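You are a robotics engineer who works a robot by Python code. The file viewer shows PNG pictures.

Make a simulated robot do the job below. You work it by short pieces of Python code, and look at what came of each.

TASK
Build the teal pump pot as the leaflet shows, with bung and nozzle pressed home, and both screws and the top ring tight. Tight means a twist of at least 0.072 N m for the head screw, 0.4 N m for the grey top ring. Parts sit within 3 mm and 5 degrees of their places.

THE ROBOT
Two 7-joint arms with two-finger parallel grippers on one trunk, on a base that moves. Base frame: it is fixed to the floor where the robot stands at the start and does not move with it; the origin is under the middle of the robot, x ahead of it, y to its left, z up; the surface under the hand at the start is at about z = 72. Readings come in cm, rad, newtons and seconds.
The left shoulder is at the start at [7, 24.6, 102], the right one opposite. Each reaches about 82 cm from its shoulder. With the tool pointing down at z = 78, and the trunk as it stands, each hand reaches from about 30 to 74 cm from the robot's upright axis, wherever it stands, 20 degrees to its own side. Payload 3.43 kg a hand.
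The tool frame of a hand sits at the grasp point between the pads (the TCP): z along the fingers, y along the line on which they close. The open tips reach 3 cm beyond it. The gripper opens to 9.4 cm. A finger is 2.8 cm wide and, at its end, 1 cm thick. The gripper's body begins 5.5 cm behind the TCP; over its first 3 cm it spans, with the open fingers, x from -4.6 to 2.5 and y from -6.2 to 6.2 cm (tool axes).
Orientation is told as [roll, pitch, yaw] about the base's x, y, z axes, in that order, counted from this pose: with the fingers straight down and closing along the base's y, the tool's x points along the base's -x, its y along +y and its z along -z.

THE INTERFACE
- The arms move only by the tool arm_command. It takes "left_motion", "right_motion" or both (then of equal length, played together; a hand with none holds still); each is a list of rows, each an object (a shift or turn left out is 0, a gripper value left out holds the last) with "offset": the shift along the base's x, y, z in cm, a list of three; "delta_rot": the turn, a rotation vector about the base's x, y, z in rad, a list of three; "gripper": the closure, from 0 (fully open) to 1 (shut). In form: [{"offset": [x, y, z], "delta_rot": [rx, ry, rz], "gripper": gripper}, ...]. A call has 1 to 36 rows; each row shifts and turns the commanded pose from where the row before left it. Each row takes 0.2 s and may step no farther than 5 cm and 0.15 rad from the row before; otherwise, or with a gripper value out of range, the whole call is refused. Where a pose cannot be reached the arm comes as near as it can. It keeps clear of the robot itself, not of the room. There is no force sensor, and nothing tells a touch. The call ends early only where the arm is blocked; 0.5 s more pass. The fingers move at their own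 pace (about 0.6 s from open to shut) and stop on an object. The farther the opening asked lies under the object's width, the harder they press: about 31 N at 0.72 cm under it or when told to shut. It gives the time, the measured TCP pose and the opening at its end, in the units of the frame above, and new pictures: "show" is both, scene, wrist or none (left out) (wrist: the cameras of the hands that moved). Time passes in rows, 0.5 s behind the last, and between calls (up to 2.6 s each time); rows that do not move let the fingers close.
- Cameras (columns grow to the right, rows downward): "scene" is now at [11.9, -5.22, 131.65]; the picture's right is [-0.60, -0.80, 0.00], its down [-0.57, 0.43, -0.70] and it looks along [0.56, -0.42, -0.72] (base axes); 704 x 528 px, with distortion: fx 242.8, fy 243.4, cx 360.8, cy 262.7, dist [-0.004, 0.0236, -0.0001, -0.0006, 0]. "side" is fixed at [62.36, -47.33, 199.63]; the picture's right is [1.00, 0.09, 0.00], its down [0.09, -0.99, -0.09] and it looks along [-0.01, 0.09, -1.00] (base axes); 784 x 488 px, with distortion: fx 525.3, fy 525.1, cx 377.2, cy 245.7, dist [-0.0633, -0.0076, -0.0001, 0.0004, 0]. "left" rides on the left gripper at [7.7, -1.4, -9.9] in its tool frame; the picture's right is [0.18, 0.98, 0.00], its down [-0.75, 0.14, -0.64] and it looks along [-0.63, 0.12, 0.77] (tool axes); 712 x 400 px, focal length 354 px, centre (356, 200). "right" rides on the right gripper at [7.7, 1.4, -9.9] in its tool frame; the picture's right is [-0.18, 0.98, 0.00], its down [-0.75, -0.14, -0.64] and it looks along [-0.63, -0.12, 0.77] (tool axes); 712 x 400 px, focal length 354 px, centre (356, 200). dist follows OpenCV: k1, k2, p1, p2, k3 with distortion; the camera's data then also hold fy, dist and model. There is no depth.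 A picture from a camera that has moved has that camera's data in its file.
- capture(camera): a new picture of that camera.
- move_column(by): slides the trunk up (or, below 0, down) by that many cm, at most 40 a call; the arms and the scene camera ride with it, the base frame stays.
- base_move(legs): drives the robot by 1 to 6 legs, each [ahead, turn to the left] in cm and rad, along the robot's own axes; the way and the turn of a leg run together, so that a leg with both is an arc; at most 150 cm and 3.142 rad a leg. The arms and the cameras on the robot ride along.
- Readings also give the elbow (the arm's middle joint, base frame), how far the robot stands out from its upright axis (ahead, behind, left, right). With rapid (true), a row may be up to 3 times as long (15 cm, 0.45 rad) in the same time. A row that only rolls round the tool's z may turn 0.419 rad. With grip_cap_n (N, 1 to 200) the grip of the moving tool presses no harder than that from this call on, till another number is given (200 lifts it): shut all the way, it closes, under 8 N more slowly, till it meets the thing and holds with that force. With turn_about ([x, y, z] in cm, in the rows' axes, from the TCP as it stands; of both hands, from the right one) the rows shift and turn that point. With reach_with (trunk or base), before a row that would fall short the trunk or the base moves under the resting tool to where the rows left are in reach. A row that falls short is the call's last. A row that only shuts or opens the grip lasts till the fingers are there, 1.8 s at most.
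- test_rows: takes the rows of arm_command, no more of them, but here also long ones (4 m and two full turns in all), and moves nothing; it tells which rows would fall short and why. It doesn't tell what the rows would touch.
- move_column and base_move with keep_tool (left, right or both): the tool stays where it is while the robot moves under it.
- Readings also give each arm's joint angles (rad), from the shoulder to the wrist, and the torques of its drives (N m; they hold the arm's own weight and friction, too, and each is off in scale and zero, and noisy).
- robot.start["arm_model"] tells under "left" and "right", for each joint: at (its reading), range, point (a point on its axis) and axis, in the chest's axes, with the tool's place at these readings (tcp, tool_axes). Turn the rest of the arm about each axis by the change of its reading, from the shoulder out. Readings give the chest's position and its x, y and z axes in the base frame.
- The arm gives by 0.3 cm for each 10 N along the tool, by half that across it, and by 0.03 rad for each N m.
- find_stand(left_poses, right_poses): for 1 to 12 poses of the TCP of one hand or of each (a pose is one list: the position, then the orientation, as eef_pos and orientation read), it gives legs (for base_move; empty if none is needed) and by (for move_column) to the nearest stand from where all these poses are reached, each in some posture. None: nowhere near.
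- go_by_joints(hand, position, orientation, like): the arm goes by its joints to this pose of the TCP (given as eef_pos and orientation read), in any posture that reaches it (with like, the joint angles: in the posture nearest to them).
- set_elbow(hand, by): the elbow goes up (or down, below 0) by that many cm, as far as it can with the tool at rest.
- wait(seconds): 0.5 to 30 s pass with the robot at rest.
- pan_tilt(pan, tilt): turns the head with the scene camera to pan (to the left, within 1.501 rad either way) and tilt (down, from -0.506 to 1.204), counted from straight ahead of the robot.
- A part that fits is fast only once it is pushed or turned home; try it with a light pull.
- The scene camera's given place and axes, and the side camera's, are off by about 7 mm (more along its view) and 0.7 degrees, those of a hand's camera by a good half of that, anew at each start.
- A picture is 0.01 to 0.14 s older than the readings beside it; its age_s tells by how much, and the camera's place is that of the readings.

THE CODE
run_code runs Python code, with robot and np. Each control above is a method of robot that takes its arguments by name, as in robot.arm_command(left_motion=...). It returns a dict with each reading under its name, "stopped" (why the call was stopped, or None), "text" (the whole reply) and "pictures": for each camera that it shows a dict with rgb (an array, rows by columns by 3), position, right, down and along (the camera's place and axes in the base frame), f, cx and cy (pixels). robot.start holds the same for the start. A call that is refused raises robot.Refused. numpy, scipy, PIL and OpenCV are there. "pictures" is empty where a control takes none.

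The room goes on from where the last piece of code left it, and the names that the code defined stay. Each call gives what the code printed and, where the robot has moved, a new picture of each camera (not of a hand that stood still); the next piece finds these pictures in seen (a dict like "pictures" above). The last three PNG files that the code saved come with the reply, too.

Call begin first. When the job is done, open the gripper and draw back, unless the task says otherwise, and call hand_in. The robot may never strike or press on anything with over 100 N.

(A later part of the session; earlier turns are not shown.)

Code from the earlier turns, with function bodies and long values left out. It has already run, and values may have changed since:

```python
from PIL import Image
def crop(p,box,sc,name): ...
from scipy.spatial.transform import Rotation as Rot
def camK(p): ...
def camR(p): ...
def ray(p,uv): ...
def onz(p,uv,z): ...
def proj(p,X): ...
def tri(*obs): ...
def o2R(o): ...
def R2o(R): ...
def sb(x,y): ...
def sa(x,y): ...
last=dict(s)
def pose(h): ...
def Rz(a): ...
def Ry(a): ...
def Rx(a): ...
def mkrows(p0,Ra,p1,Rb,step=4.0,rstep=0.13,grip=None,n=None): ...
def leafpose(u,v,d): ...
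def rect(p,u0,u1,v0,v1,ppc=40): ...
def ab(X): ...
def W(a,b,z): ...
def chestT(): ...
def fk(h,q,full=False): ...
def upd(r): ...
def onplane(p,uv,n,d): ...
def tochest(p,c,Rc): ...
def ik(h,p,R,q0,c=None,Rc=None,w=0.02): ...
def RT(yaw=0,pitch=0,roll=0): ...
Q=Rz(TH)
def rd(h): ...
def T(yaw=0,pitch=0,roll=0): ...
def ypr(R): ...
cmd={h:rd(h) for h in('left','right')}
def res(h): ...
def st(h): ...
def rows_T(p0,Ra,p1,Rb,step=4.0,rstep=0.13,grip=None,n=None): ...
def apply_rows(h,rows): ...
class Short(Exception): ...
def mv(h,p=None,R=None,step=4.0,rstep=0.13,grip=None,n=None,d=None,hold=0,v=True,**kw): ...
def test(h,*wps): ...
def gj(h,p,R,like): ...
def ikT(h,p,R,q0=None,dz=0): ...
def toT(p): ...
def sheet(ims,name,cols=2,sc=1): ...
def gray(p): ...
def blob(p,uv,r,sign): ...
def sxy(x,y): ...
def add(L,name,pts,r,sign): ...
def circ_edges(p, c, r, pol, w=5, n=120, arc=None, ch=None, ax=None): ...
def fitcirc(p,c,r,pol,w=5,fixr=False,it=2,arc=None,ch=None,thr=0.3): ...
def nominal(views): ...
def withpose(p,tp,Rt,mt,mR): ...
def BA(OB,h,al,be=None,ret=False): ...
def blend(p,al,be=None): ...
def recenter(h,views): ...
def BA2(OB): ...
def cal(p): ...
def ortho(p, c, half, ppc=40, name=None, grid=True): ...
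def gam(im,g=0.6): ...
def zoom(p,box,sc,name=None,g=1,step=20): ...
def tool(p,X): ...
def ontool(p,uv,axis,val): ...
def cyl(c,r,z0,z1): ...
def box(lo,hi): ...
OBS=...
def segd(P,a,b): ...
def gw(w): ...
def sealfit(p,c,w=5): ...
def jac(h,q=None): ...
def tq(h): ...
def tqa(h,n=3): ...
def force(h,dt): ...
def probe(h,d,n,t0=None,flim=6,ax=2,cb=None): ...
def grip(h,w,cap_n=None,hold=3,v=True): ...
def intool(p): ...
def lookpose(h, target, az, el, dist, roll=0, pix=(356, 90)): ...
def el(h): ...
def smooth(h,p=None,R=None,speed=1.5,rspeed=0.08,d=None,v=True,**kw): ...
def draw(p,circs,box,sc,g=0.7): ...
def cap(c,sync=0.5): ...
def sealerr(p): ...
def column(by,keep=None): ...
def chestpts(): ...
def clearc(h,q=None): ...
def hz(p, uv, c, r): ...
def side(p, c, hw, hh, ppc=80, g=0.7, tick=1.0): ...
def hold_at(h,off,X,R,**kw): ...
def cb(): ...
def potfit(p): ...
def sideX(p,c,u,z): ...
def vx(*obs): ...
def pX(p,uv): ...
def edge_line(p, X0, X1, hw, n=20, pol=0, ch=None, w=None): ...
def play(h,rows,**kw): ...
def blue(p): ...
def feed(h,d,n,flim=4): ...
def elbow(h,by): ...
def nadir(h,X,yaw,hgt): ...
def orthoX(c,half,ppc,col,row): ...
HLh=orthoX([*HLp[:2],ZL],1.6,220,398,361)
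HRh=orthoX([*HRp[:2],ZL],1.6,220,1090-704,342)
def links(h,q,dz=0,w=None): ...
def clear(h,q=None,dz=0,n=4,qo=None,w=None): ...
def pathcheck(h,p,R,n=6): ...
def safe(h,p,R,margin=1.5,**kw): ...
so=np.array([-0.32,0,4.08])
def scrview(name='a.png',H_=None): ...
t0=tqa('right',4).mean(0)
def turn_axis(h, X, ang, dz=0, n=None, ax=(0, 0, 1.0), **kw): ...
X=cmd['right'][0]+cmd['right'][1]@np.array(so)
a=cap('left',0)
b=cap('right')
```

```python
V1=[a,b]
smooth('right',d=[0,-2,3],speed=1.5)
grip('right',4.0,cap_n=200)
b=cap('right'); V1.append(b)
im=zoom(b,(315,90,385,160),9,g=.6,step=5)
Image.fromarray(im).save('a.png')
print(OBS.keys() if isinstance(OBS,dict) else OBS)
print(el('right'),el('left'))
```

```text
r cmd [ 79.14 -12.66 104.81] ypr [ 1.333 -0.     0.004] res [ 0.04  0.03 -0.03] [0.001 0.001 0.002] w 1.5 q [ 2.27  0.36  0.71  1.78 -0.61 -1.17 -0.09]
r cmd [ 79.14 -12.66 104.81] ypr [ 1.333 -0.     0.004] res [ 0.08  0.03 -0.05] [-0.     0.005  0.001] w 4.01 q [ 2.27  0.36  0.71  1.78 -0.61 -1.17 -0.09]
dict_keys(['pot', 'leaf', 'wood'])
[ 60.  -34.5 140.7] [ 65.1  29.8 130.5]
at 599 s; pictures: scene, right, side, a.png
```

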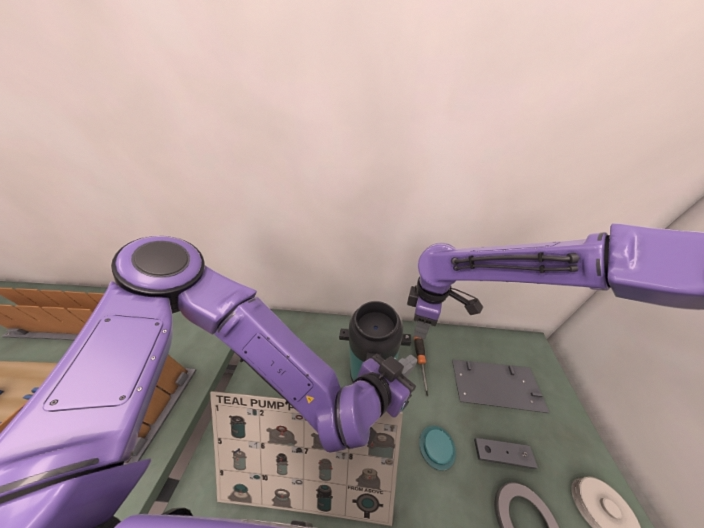

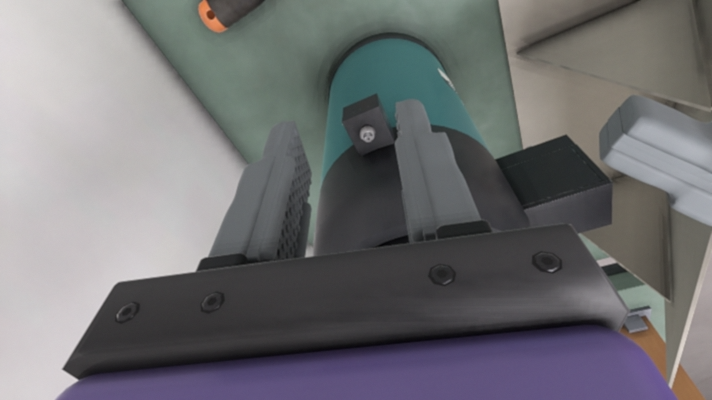

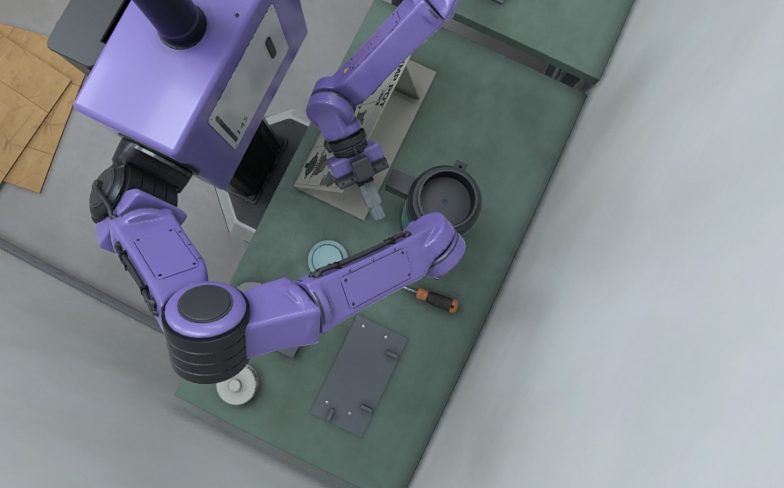

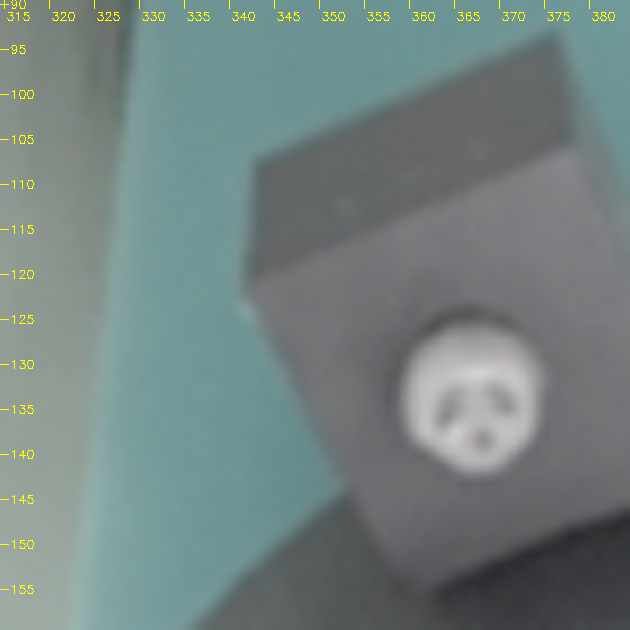

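```python
safe('right',(74,-24,104),T(1.57))
safe('right',(63,-41,92),T(1.57))
S2=np.array([61.64,-42.6,74.95])
safe('right',(S2[0],S2[1]-0.3,81),T(1.57))
grip('right',3.0)
b=cap('right')
uv=proj(b,S2); print(uv)
im=zoom(b,(int(uv[0])-40,int(uv[1])-40,int(uv[0])+40,int(uv[1])+40),9,g=.7,step=5)
Image.fromarray(im).save('a.png')
```

```text
r cmd [ 74. -24. 104.] ypr [1.57 0.   0.  ] res [-0.04  0.15 -0.07] [ 0.003 -0.001 -0.001] w 4.01 q [ 2.43  0.76  0.54  2.09 -0.84 -1.19 -0.35]
   path ((5.0, 'f1', 'pot'), 0.17, 0.0) now [(11.6, 'conn', 'o_f2'), (11.6, 'f1', 'o_f2')] [ 53.7 -44.8 139.8]
r cmd [ 63. -41.  92.] ypr [ 1.57  0.   -0.  ] res [-0.06 -0.27 -0.09] [-0.001 -0.006 -0.003] w 4.01 q [ 2.85  1.06 -0.41  2.24 -1.36 -0.82 -0.71]
   path ((11.4, 'upper', 'rwall'), 0.83, 0.0) now [(12.2, 'upper', 'rwall'), (13.4, 'fore', 'rwall')] [ 43.6 -51.8 136.7]
r cmd [ 61.64 -42.9   81.  ] ypr [ 1.57  0.   -0.  ] res [-0.07  0.07  0.01] [-0.003 -0.004 -0.001] w 4.01 q [ 2.27  1.26 -0.07  2.03 -1.7  -0.73 -0.63]
   path ((5.5, 'f1', 'table'), 1.0, 0.0) now [(5.6, 'f1', 'table'), (5.6, 'f2', 'table')] [ 45.7 -53.4 127.7]
r cmd [ 61.64 -42.9   81.  ] ypr [ 1.57  0.   -0.  ] res [-0.06  0.08 -0.  ] [-0.003 -0.004 -0.001] w 3.02 q [ 2.27  1.26 -0.07  2.03 -1.7  -0.73 -0.63]
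[352.598 115.567]
at 604 s; pictures: scene, right, side, a.png
```

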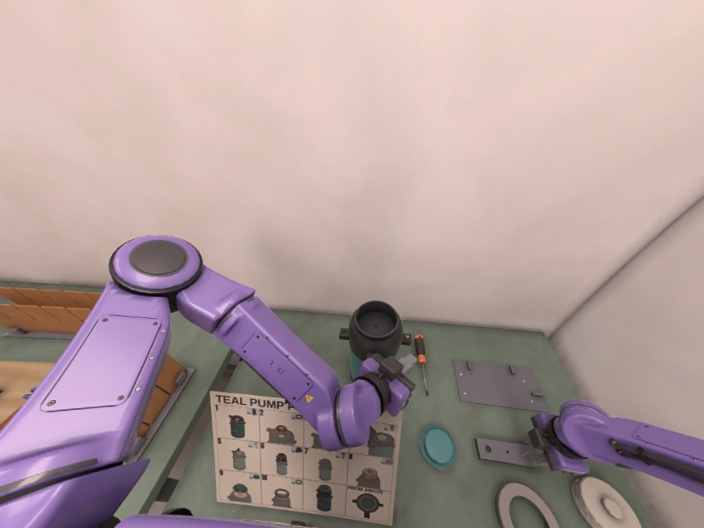

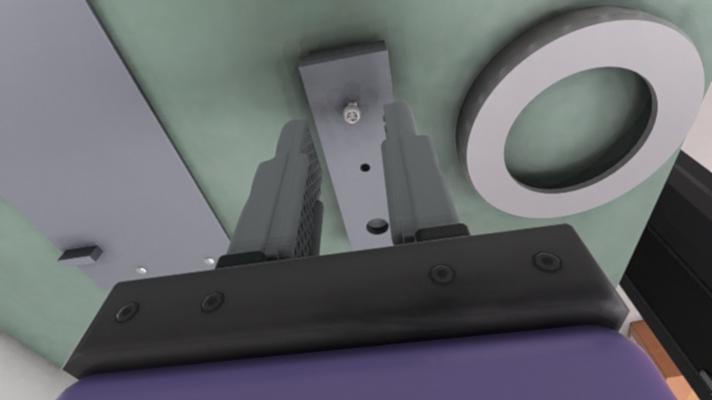

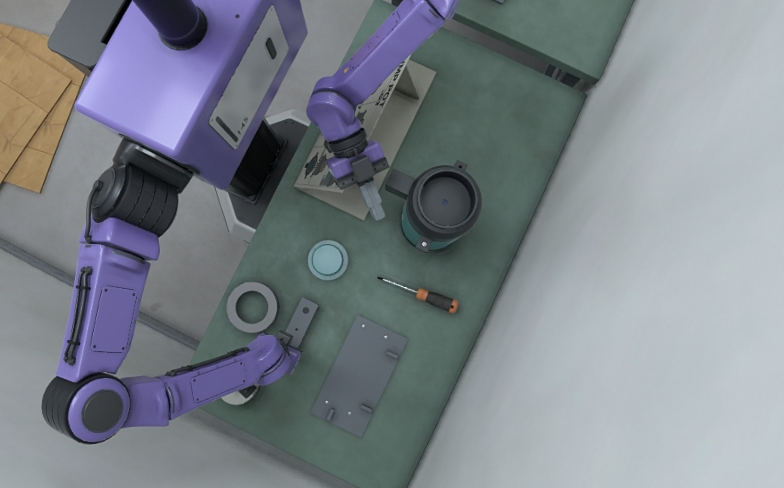

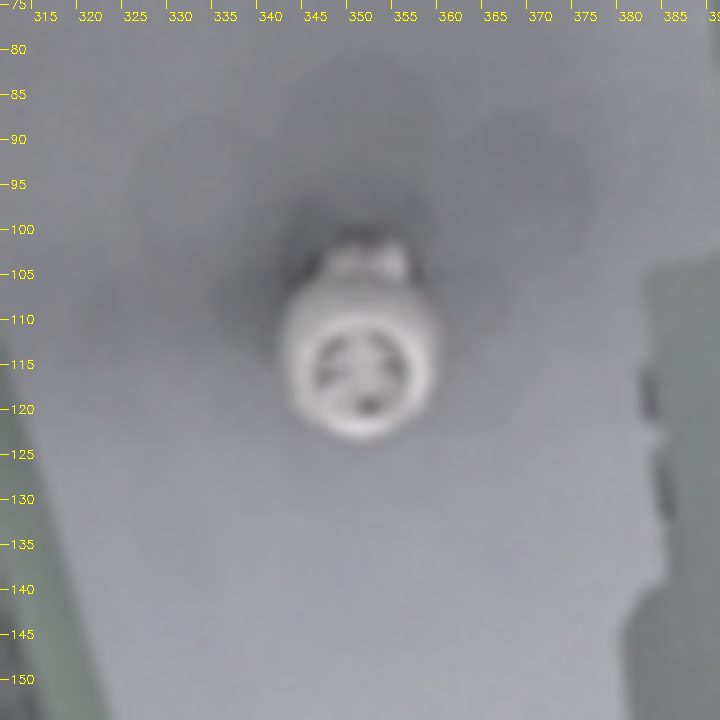

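```python
S2m=onz(b,(351.6,116),74.95); print(S2m)
smooth('right',(S2m[0],S2m[1]-0.3,77.1),T(1.57),speed=1.2)
grip('right',1.6)
b=cap('right')
print(intool(b,S2m) if False else '', proj(b,S2m))
im=zoom(b,(315,110,385,180),9,g=.6,step=5)
Image.fromarray(im).save('a.png')
```

```text
[ 61.694 -42.586  74.95 ]
r cmd [ 61.69 -42.89  77.1 ] ypr [ 1.57  0.   -0.  ] res [-0.18  0.21  0.04] [-0.003  0.001 -0.004] w 3.02 q [ 1.93  1.19  0.16  1.92 -1.77 -0.61 -0.57]
r cmd [ 61.69 -42.89  77.1 ] ypr [ 1.57  0.   -0.  ] res [-0.16  0.19  0.02] [-0.003  0.001 -0.004] w 1.63 q [ 1.93  1.19  0.16  1.92 -1.77 -0.61 -0.57]
 [350.377 155.974]
at 606 s; pictures: scene, right, side, a.png
```

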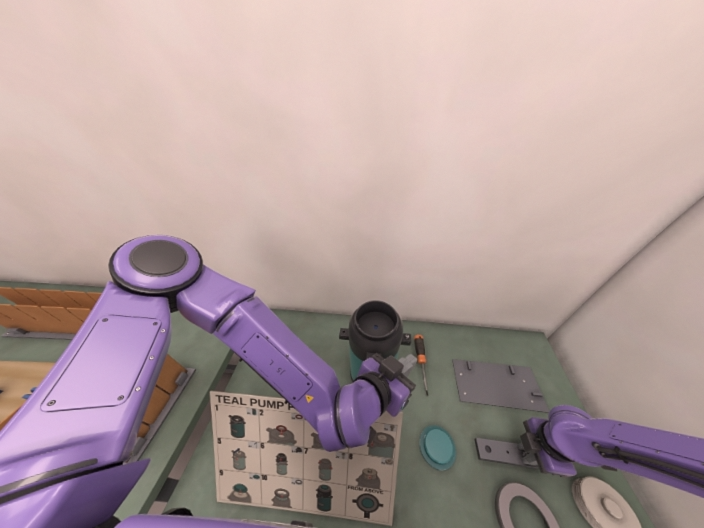

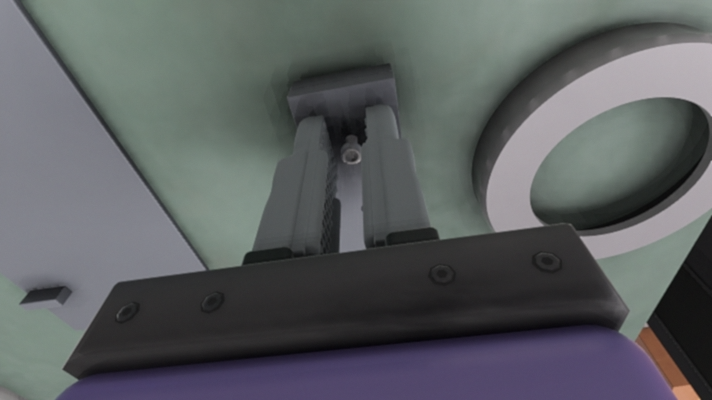

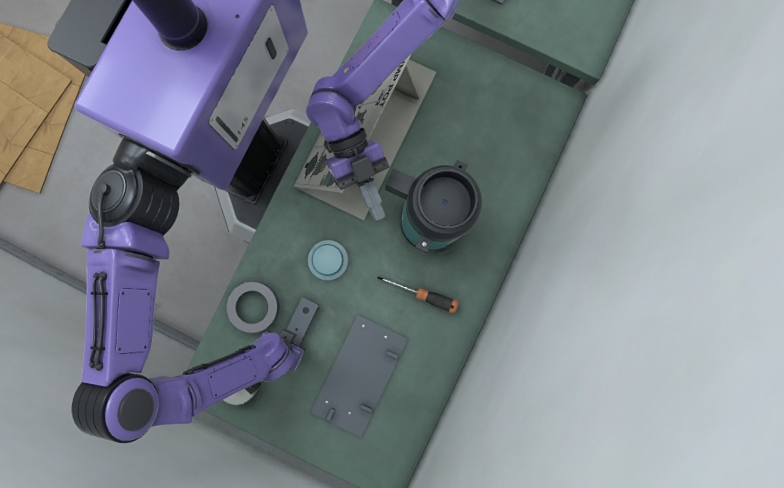

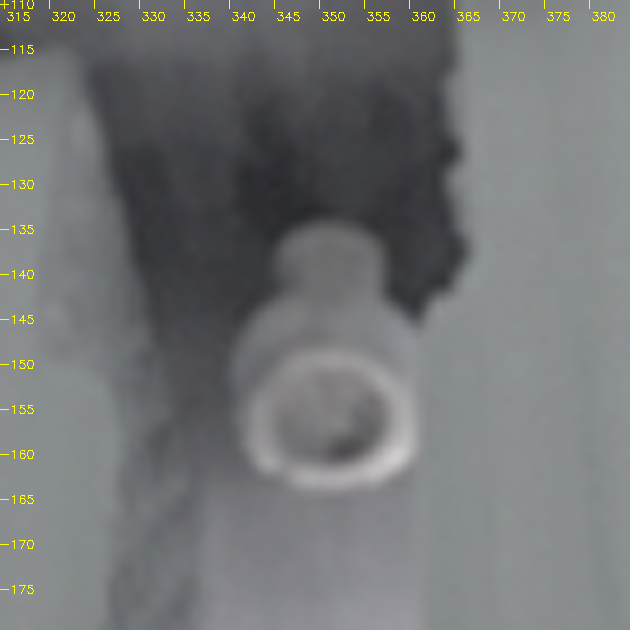

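```python
X=onz(b,(351.3,156),74.95); o=tool(b,X); print(X,o)
if abs(o[1])>0.04: mv('right',d=cmd['right'][1]@[0,o[1],0],hold=1)
grip('right',0,cap_n=10,hold=8)
b0=cap('right',0)
smooth('right',d=[0,0,1.5],speed=0.4)
smooth('right',d=[0,0,3],speed=1.2)
b=cap('right')
sheet([zoom(b0,(315,110,385,180),9,g=.5,step=5),zoom(b,(315,110,385,180),9,g=.5,step=5)],'a.png',2)
```

```text
[ 61.656 -42.578  74.95 ] [-0.241 -0.011  2.098]
r cmd [ 61.66 -42.84  77.07] ypr [1.568 0.002 0.   ] res [-0.13  0.16  0.1 ] [-0.001  0.001 -0.002] w 0.86 q [ 1.94  1.19  0.16  1.92 -1.77 -0.61 -0.57]
r cmd [ 61.66 -42.84  78.57] ypr [1.568 0.002 0.   ] res [-0.08  0.02 -0.01] [-0.001 -0.001 -0.002] w 0.86 q [ 2.08  1.23  0.06  1.97 -1.74 -0.67 -0.6 ]
r cmd [ 61.66 -42.84  81.57] ypr [1.568 0.002 0.   ] res [-0.16  0.32  0.05] [-0.001 -0.001 -0.002] w 0.86 q [ 2.36  1.24 -0.14  2.06 -1.67 -0.73 -0.63]
at 612 s; pictures: scene, right, side, a.png
```

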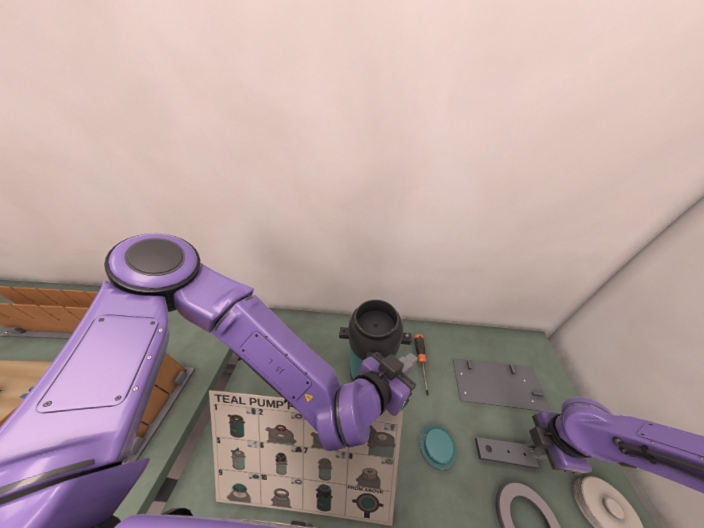

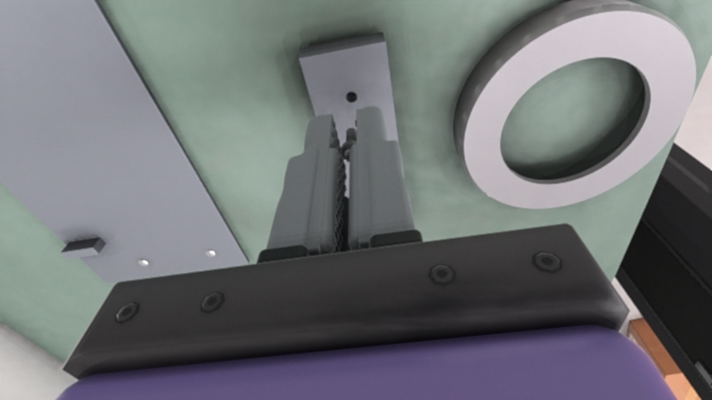

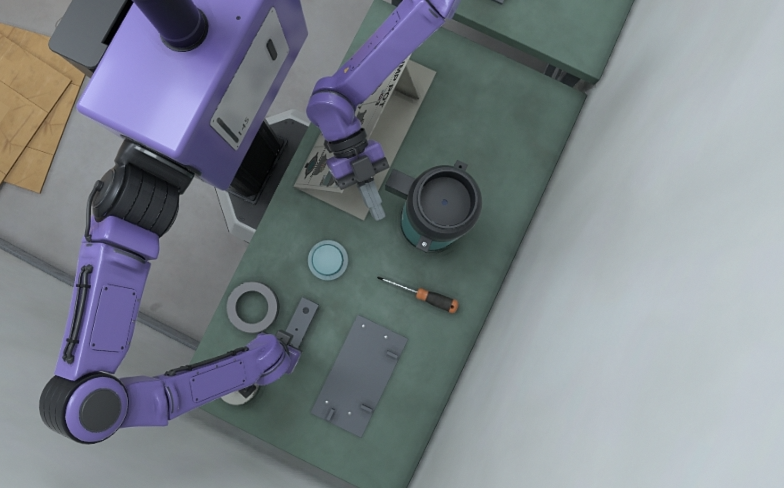

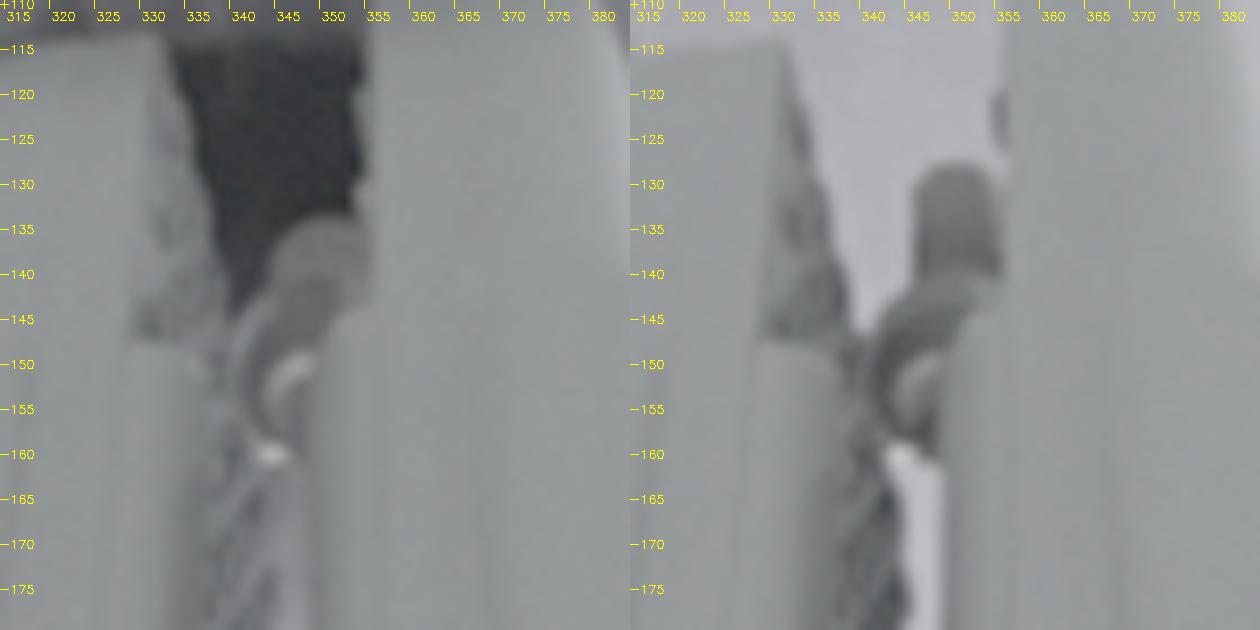

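```python
so2=np.array([-0.24,0,4.05])
safe('right',(63,-41,95),T(1.57))
print([ (j['range']) for j in robot.start['arm_model']['right']['joints']] if 'joints' in robot.start['arm_model']['right'] else robot.start['arm_model']['right'].keys())
print([ (j['range']) for j in robot.start['arm_model']['left']['joints']] if 'joints' in robot.start['arm_model']['left'] else '')
print(last['left_joint angles'])
```

```text
r cmd [ 63. -41.  95.] ypr [ 1.57  0.   -0.  ] res [0.02 0.11 0.12] [-0.005 -0.001 -0.004] w 0.86 q [ 2.85  0.82 -0.41  2.29 -1.16 -0.66 -0.86]
   path ((8.3, 'f1', 'table'), 0.17, 0.0) now [(16.1, 'upper', 'rwall'), (17.3, 'fore', 'rwall')] [ 45.3 -47.7 141.9]
dict_keys(['at', 'range', 'point', 'axis', 'slides', 'tcp', 'tool_axes'])

[1.845, 0.318, 1.004, 2.386, -2.574, -1.353, 2.419]
at 613 s; pictures: scene, right, side
```

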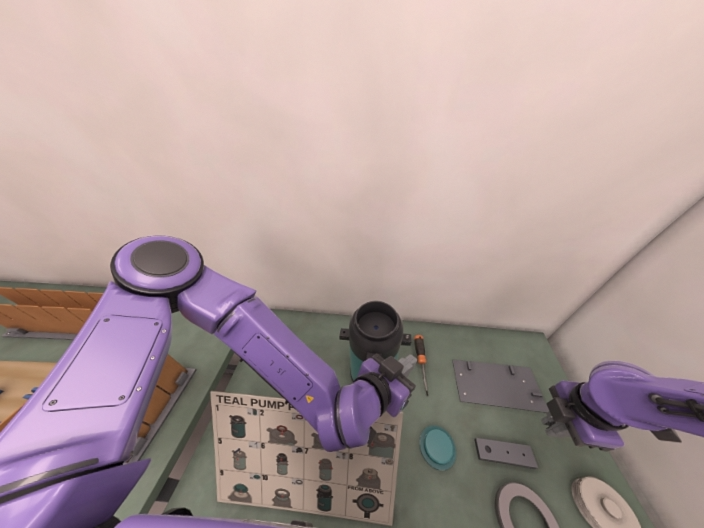

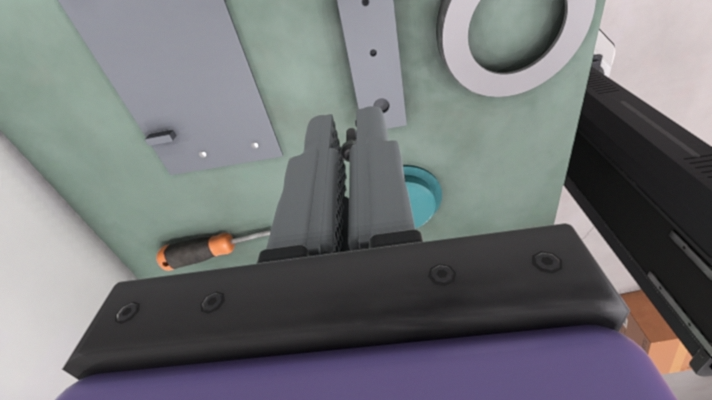

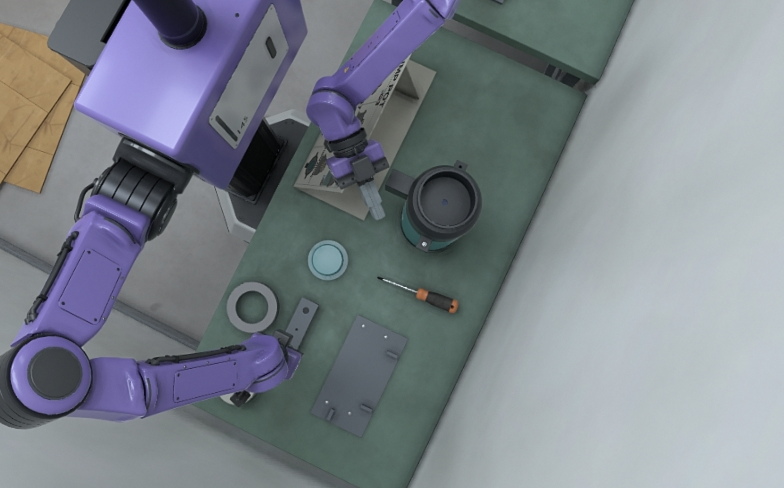

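```python
print(robot.start['arm_model']['right']['range'],robot.start['arm_model']['left']['range'])
Rs2=T(-1.57)
pR=HLh+[0,0,0]-Rs2@so2
qR,e,E=ikT('right',pR,Rs2,[2.0,0.2,0.8,1.5,-0.7,-1.1,2.6]); print(pR,np.round(qR,2),e)
lo,hi=np.array(robot.start['arm_model']['left']['range']).T
out=[]
for az in [-0.1,-0.3,-0.5,-0.7]:
  for el_ in [0.25,0.4]:
    for dist in [14,17]:
      for roll in [-1.2,-0.6,0,0.6,1.2]:
        for pix in [(460,70),(250,70)]:
          p,R=lookpose('left',HLh,az,el_,dist,roll,pix)
          q,e,E=ikT('left',p,R)
          if e>0.05: continue
          c=clear('left',q,qo=qR,n=1)[0]; m=min((q-lo).min(),(hi-q).min())
          if c[0]>1.5: out.append((az,el_,dist,roll,pix,c,round(m,2),np.round(p,1),np.round(q,2)))
for o in out: print(o)
```

```text
[[-1.15192, 2.96706], [-0.40143, 2.56563], [-2.56563, 2.56563], [0.03491, 2.51327], [-2.86234, 2.86234], [-2.86234, 2.86234], [-3.00197, 3.00197]] [[-1.15192, 2.96706], [-0.40143, 2.56563], [-2.56563, 2.56563], [0.03491, 2.51327], [-2.86234, 2.86234], [-2.86234, 2.86234], [-3.00197, 3.00197]]
[ 79.179   7.691 100.   ] [ 2.01 -0.22  0.83  1.26 -0.46 -1.21  2.98] 2.6267031302977403e-05
(-0.1, 0.4, 17, -1.2, (250, 70), (2.4, 'f2', 'pot'), np.float64(0.02), array([73.9, 12.8, 95.8]), array([ 1.25,  1.19,  1.28,  2.38, -2.72, -0.94,  2.98]))
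(-0.3, 0.4, 17, -1.2, (250, 70), (2.5, 'f2', 'pot'), np.float64(0.16), array([75.1, 13.7, 95.8]), array([ 1.61,  1.21,  0.95,  2.31, -2.71, -0.58,  2.75]))
(-0.5, 0.4, 17, -1.2, (250, 70), (2.6, 'f2', 'pot'), np.float64(0.32), array([76.4, 14.4, 95.8]), array([ 1.86,  1.15,  0.71,  2.19, -2.49, -0.25,  2.33]))
(-0.7, 0.25, 17, -1.2, (250, 70), (2.7, 'f2', 'pot'), np.float64(0.08), array([77.9, 14.8, 95. ]), array([ 1.78,  1.13,  0.72,  2.03, -2.79,  0.12,  2.24]))
(-0.7, 0.25, 17, -0.6, (250, 70), (2.5, 'f2', 'o_f1'), np.float64(0.06), array([78.8, 14.7, 98. ]), array([ 2.04,  1.05,  0.57,  2.19, -2.81, -0.3 ,  2.09]))
(-0.7, 0.4, 17, -1.2, (250, 70), (2.8, 'f2', 'pot'), np.float64(0.16), array([77.8, 14.8, 95.8]), array([ 2.09,  0.93,  0.43,  2.05, -2.7 ,  0.12,  2.4 ]))
at 613 s; pictures: none, as the robot has not moved
```

```python
Rs2=T(-1.4)
pR=HLh-Rs2@so2
qR,e,E=ikT('right',pR,Rs2,[1.8,0.2,1.0,1.3,-0.9,-1.1,2.5]); print(pR,np.round(qR,2),e)
out=[]
for az in [0.0,-0.25,-0.5]:
  for el_ in [0.45,0.65]:
    for dist in [15,19]:
      for roll in [-1.0,-0.5,0,0.5]:
        for pix in [(110,60),(600,60),(110,160),(600,160)]:
          p,R=lookpose('left',HLh,az,el_,dist,roll,pix)
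          q,e,E=ikT('left',p,R)
          if e>0.05: continue
          c=clear('left',q,qo=qR,n=1)[0]; m=min((q-lo).min(),(hi-q).min())
          if c[0]>2 and m>0.08: out.append((az,el_,dist,roll,pix,c,round(float(m),2),np.round(p,1),np.round(ypr(R),2),np.round(q,2)))
for o in out: print(o)
```

```text
[ 79.138   7.687 100.   ] [ 1.9  -0.13  0.99  1.26 -0.65 -1.33  2.94] 2.1461823437724606e-05
(0.0, 0.45, 15, -1.0, (110, 160), (2.7, 'rail', 'o_f2'), 0.24, array([72.5, 11.3, 92.3]), array([ 0.96,  0.09, -0.48]), array([ 1.69,  0.95,  0.93,  2.23, -2.02, -0.83,  2.76]))
(0.0, 0.65, 19, -1.0, (110, 60), (2.1, 'rail', 'o_rail'), 0.1, array([69.5, 14. , 97.8]), array([ 1.07, -0.04, -0.29]), array([ 1.92,  0.96,  0.91,  2.38, -1.65, -1.21,  2.9 ]))
(-0.25, 0.45, 15, -1.0, (110, 60), (3.6, 'rail', 'o_rail'), 0.27, array([74.7, 15.4, 94.1]), array([ 0.83, -0.13, -0.47]), array([ 1.8 ,  1.01,  0.87,  2.25, -2.03, -0.93,  2.57]))
(-0.25, 0.45, 15, -1.0, (110, 160), (2.3, 'wrist', 'o_cam'), 0.37, array([73.7, 12.9, 92.3]), array([ 0.71,  0.09, -0.48]), array([ 1.71,  1.01,  0.93,  2.14, -1.74, -0.71,  2.16]))
(-0.25, 0.45, 19, -1.0, (110, 60), (3.0, 'rail', 'leaf'), 0.12, array([71.2, 16.2, 95.8]), array([ 0.83, -0.13, -0.47]), array([ 1.85,  1.14,  0.84,  2.39, -2.03, -1.01,  2.58]))
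(-0.25, 0.45, 19, -1.0, (110, 160), (2.7, 'rail', 'leaf'), 0.22, array([70.2, 13.8, 94. ]), array([ 0.71,  0.09, -0.48]), array([ 1.79,  1.12,  0.87,  2.29, -1.78, -0.76,  2.22]))
(-0.25, 0.45, 19, -0.5, (110, 160), (2.1, 'rail', 'o_rail'), 0.21, array([71.9, 15.9, 96.4]), array([ 0.47, -0.25, -0.18]), array([ 1.92,  0.94,  0.87,  2.3 , -1.68, -1.2 ,  2.25]))
(-0.25, 0.65, 19, -1.0, (110, 60), (3.0, 'rail', 'o_rail'), 0.2, array([71.4, 16.2, 97.8]), array([ 0.82, -0.04, -0.29]), array([ 1.9 ,  1.08,  0.94,  2.31, -1.57, -1.14,  2.42]))
(-0.25, 0.65, 19, -1.0, (110, 160), (2.6, 'rail', 'o_rail'), 0.29, array([70. , 13.8, 96.1]), array([ 0.74,  0.2 , -0.31]), array([ 1.73,  1.1 ,  1.05,  2.22, -1.35, -1.02,  2.12]))
(-0.5, 0.45, 19, -1.0, (110, 60), (3.9, 'rail', 'o_cam'), 0.24, array([73.6, 17.9, 95.8]), array([ 0.58, -0.13, -0.47]), array([ 1.86,  1.21,  0.87,  2.27, -1.8 , -0.85,  1.99]))
(-0.5, 0.45, 19, -1.0, (110, 160), (3.6, 'wrist', 'o_cam'), 0.35, array([72. , 15.8, 94. ]), array([ 0.46,  0.09, -0.48]), array([ 1.64,  1.18,  1.06,  2.16, -1.4 , -0.84,  1.62]))
(-0.5, 0.45, 19, -0.5, (110, 160), (2.3, 'conn', 'o_cam'), 0.29, array([74.2, 17.4, 96.4]), array([ 0.22, -0.25, -0.18]), array([ 1.88,  1.03,  0.92,  2.22, -1.62, -1.12,  1.79]))
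at 613 s; pictures: none, as the robot has not moved
```

```python
ppL2,RRL2=lookpose('left',HLh,-0.25,0.45,16.5,-1.0,(110,60)); print(ppL2,ypr(RRL2))
safe('left',(67.5,-5,108),T(-0.6,-0.8,-0.1))
safe('left',(71,6,112),T(-0.8,-0.6))
safe('left',(75,19,108),T(0.0,-0.3,-0.2))
safe('left',(75,19,104),RRL2)
safe('left',ppL2,RRL2)
a=cap('left')
Image.fromarray(side(a,HLh+[0,0,.5],2,2,160,g=.6,tick=.5)).save('a.png')
```

```text
[73.401 15.69  94.724] [ 0.831 -0.131 -0.47 ]
l cmd [ 67.5  -5.  108. ] ypr [-0.6 -0.8 -0.1] res [ 0.04  0.23 -0.13] [-0.001  0.001 -0.001] w 0.0 q [ 2.15  0.44  1.04  2.43 -2.12 -0.99  2.05]
   path ((4.3, 'f1', 'pot'), 0.17, 0.0) now [(4.6, 'f1', 'pot'), (5.4, 'f2', 'pot')] [ 60.9  33.1 138. ]
l cmd [ 71.   6. 112.] ypr [-0.8 -0.6 -0. ] res [ 0.02  0.14 -0.36] [-0.004 -0.003 -0.001] w 0.0 q [ 2.52  0.78  0.77  2.42 -1.43 -0.7   0.97]
   path ((3.8, 'f1', 'pot'), 0.33, 0.0) now [(5.8, 'f1', 'pot'), (5.9, 'f2', 'pot')] [ 51.8  42.5 141.1]
l cmd [ 75.  19. 108.] ypr [ 0.  -0.3 -0.2] res [ 0.09 -0.03 -0.06] [-0.002  0.006  0.002] w 0.0 q [ 2.62  0.94  0.48  2.26 -1.12 -0.93  1.23]
   path ((6.2, 'f2', 'pot'), 0.17, 0.0) now [(11.8, 'f2', 'pot'), (12.8, 'f1', 'pot')] [ 48.7  45.8 139. ]
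l cmd [ 75.  19. 104.] ypr [ 0.831 -0.131 -0.47 ] res [ 0.15 -0.03 -0.18] [-0.002  0.003 -0.002] w 0.0 q [ 2.6   0.88  0.33  2.34 -1.58 -0.66  2.28]
   path ((10.1, 'f2', 'pot'), 1.0, 0.0) now [(10.2, 'f2', 'pot'), (10.7, 'f1', 'pot')] [ 50.   45.1 139.3]
l cmd [73.4  15.69 94.72] ypr [ 0.831 -0.131 -0.47 ] res [0.22 0.1  0.11] [-0.002  0.001  0.006] w 0.0 q [ 2.15  0.82  0.5   2.3  -2.13 -0.71  2.78]
   path ((4.4, 'cam', 'leaf'), 1.0, 0.0) now [(4.5, 'cam', 'leaf'), (4.6, 'rail', 'leaf')] [ 56.1  43.3 133.7]
at 620 s; pictures: scene, left, side, a.png
```

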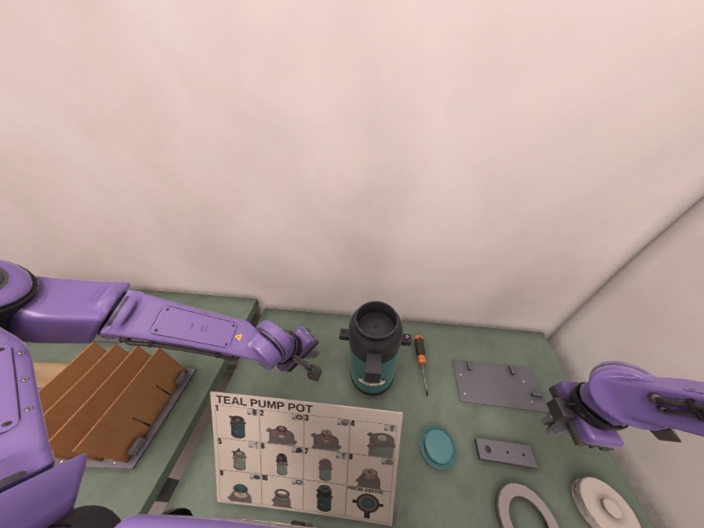

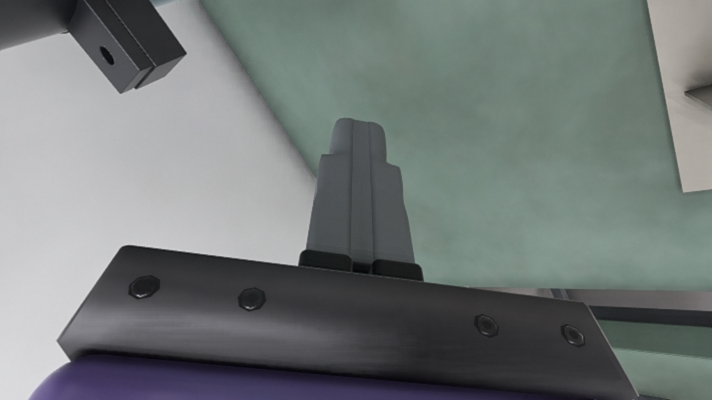

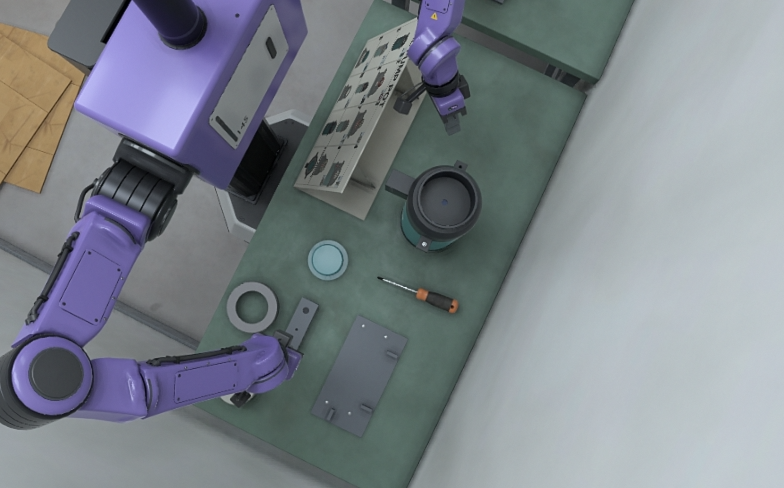

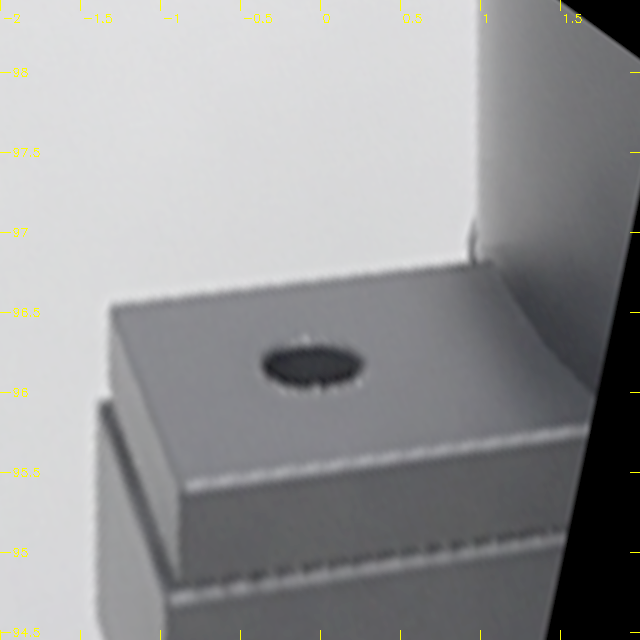

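```python
Rs2=T(-1.38)
safe('right',(74,-26,108),T(0.3))
safe('right',(78,-14,111),T(-1.0))
pR=HLh-Rs2@so2
safe('right',(pR[0],pR[1]+0.5,111),Rs2)
print(el('right'))
```

```text
r cmd [ 74. -26. 108.] ypr [ 0.3 -0.   0. ] res [-0.08 -0.01  0.09] [-0.     0.004  0.001] w 0.86 q [ 2.78  0.25  0.12  2.08 -0.18 -0.88  0.26]
   path ((16.3, 'f1', 'pot'), 1.0, 0.0) now [(16.4, 'fore', 'chest'), (16.4, 'f1', 'pot')] [ 50.  -32.8 149.6]
r cmd [ 78. -14. 111.] ypr [-1. -0. -0.] res [-0.06  0.02 -0.12] [-0.004  0.    -0.   ] w 0.86 q [ 2.74 -0.19  0.22  1.84  0.37 -1.02  1.49]
   path ((7.0, 'f1', 'pot'), 1.0, 0.0) now [(7.0, 'f1', 'pot'), (8.1, 'f2', 'pot')] [ 51.  -20.1 149.4]
r cmd [ 79.13   8.19 111.  ] ypr [-1.38 -0.    0.  ] res [-0.24  0.17 -0.29] [-0.002 -0.001  0.003] w 0.86 q [ 2.33 -0.29  0.76  1.25 -0.03 -1.34  2.66]
   path ((3.6, 'f1', 'pot'), 0.33, 0.0) now [(4.5, 'f2', 'pot'), (4.7, 'f1', 'pot')] [ 58.5 -15.9 141.6]
[ 58.5 -15.9 141.6]
at 628 s; pictures: scene, right, side
```

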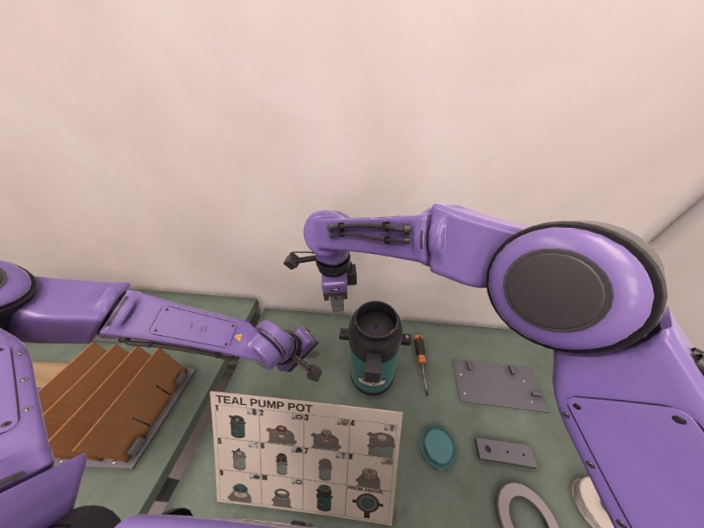

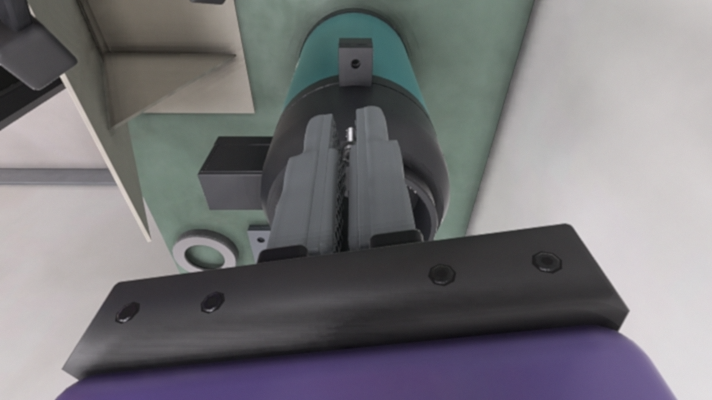

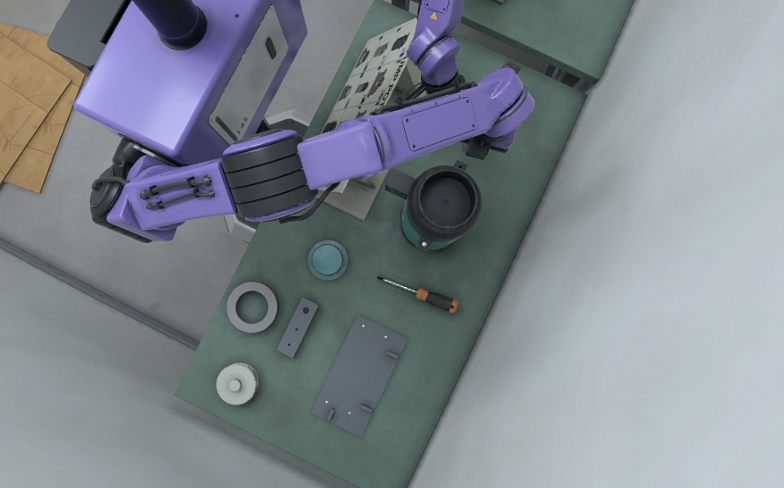

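```python
print(test('right',((pR[0],pR[1]+0.3,103),Rs2),((pR[0],pR[1],99),Rs2)))
smooth('right',(pR[0],pR[1]+0.4,104),Rs2,speed=2)
print(clear('right'))
smooth('right',(pR[0],pR[1]+0.05,101.2),Rs2,speed=1)
print(clear('right'))
b=cap('right')
a,b=scrview('a.png',HLh)
```

```text
every row is in reach
r cmd [ 79.13   8.09 104.  ] ypr [-1.38 -0.    0.  ] res [-0.04  0.03 -0.18] [ 0.    -0.001  0.003] w 0.86 q [ 2.19 -0.31  0.72  1.26 -0.17 -1.19  2.65]
[(0.6, 'f2', 'pot'), (0.9, 'f1', 'pot'), (4.6, 'f2', 'o_rail'), (5.4, 'cam', 'o_wrist')]
r cmd [ 79.13   7.74 101.2 ] ypr [-1.38 -0.    0.  ] res [-0.02 -0.11  0.03] [-0.002 -0.001  0.003] w 0.86 q [ 2.14 -0.32  0.7   1.27 -0.22 -1.13  2.64]
[(0.1, 'f2', 'pot'), (0.5, 'f1', 'pot'), (3.0, 'conn', 'pot'), (3.2, 'rail', 'pot')]
at 631 s; pictures: scene, right, side, a.png
```

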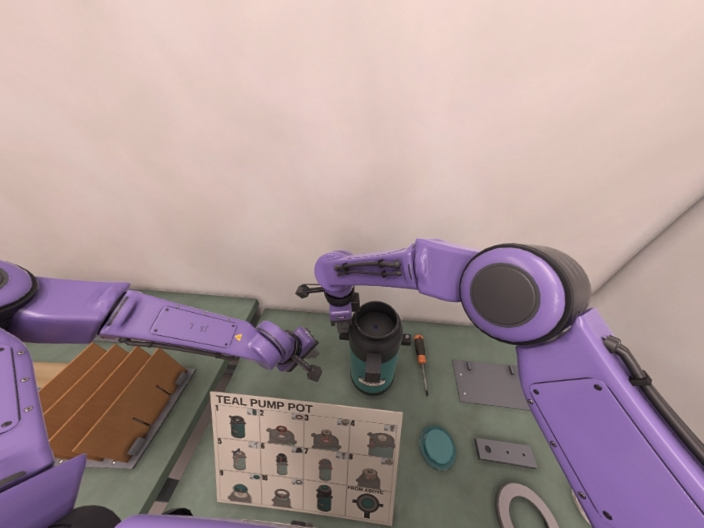

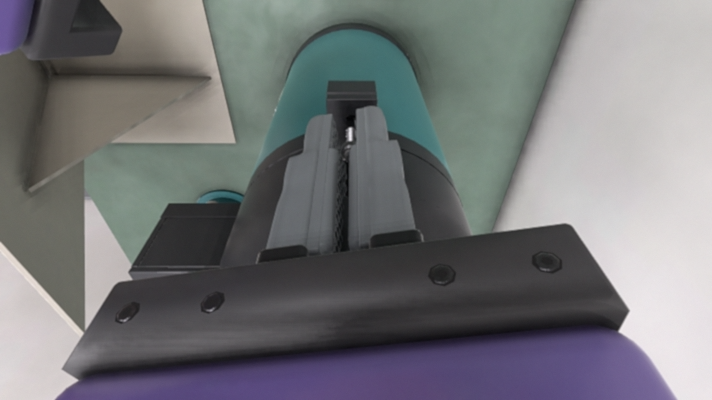

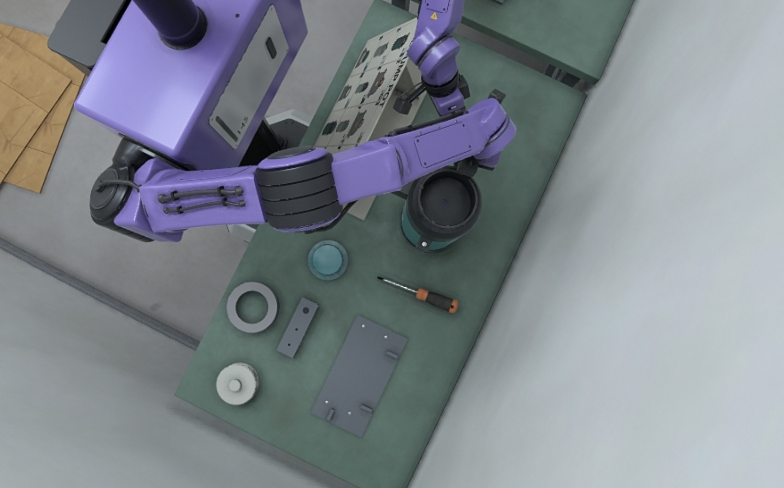

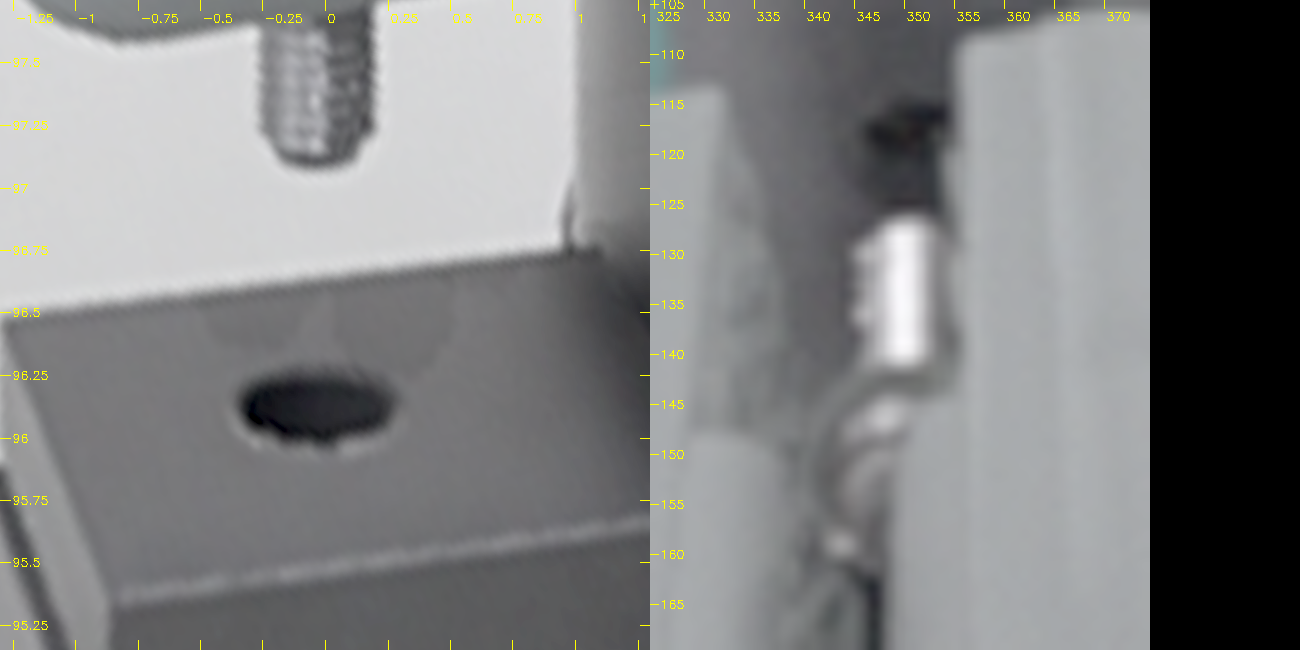

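```python
smooth('right',d=[0.035,0.05,-0.72],speed=0.4)
a,b=scrview('a.png',HLh)
```

```text
r cmd [ 79.2    7.76 100.49] ypr [-1.378 -0.001  0.   ] res [-0.1   0.01 -0.12] [-0.001 -0.001  0.001] w 0.86 q [ 2.13 -0.32  0.69  1.26 -0.22 -1.12  2.64]
at 632 s; pictures: scene, right, side, a.png
```

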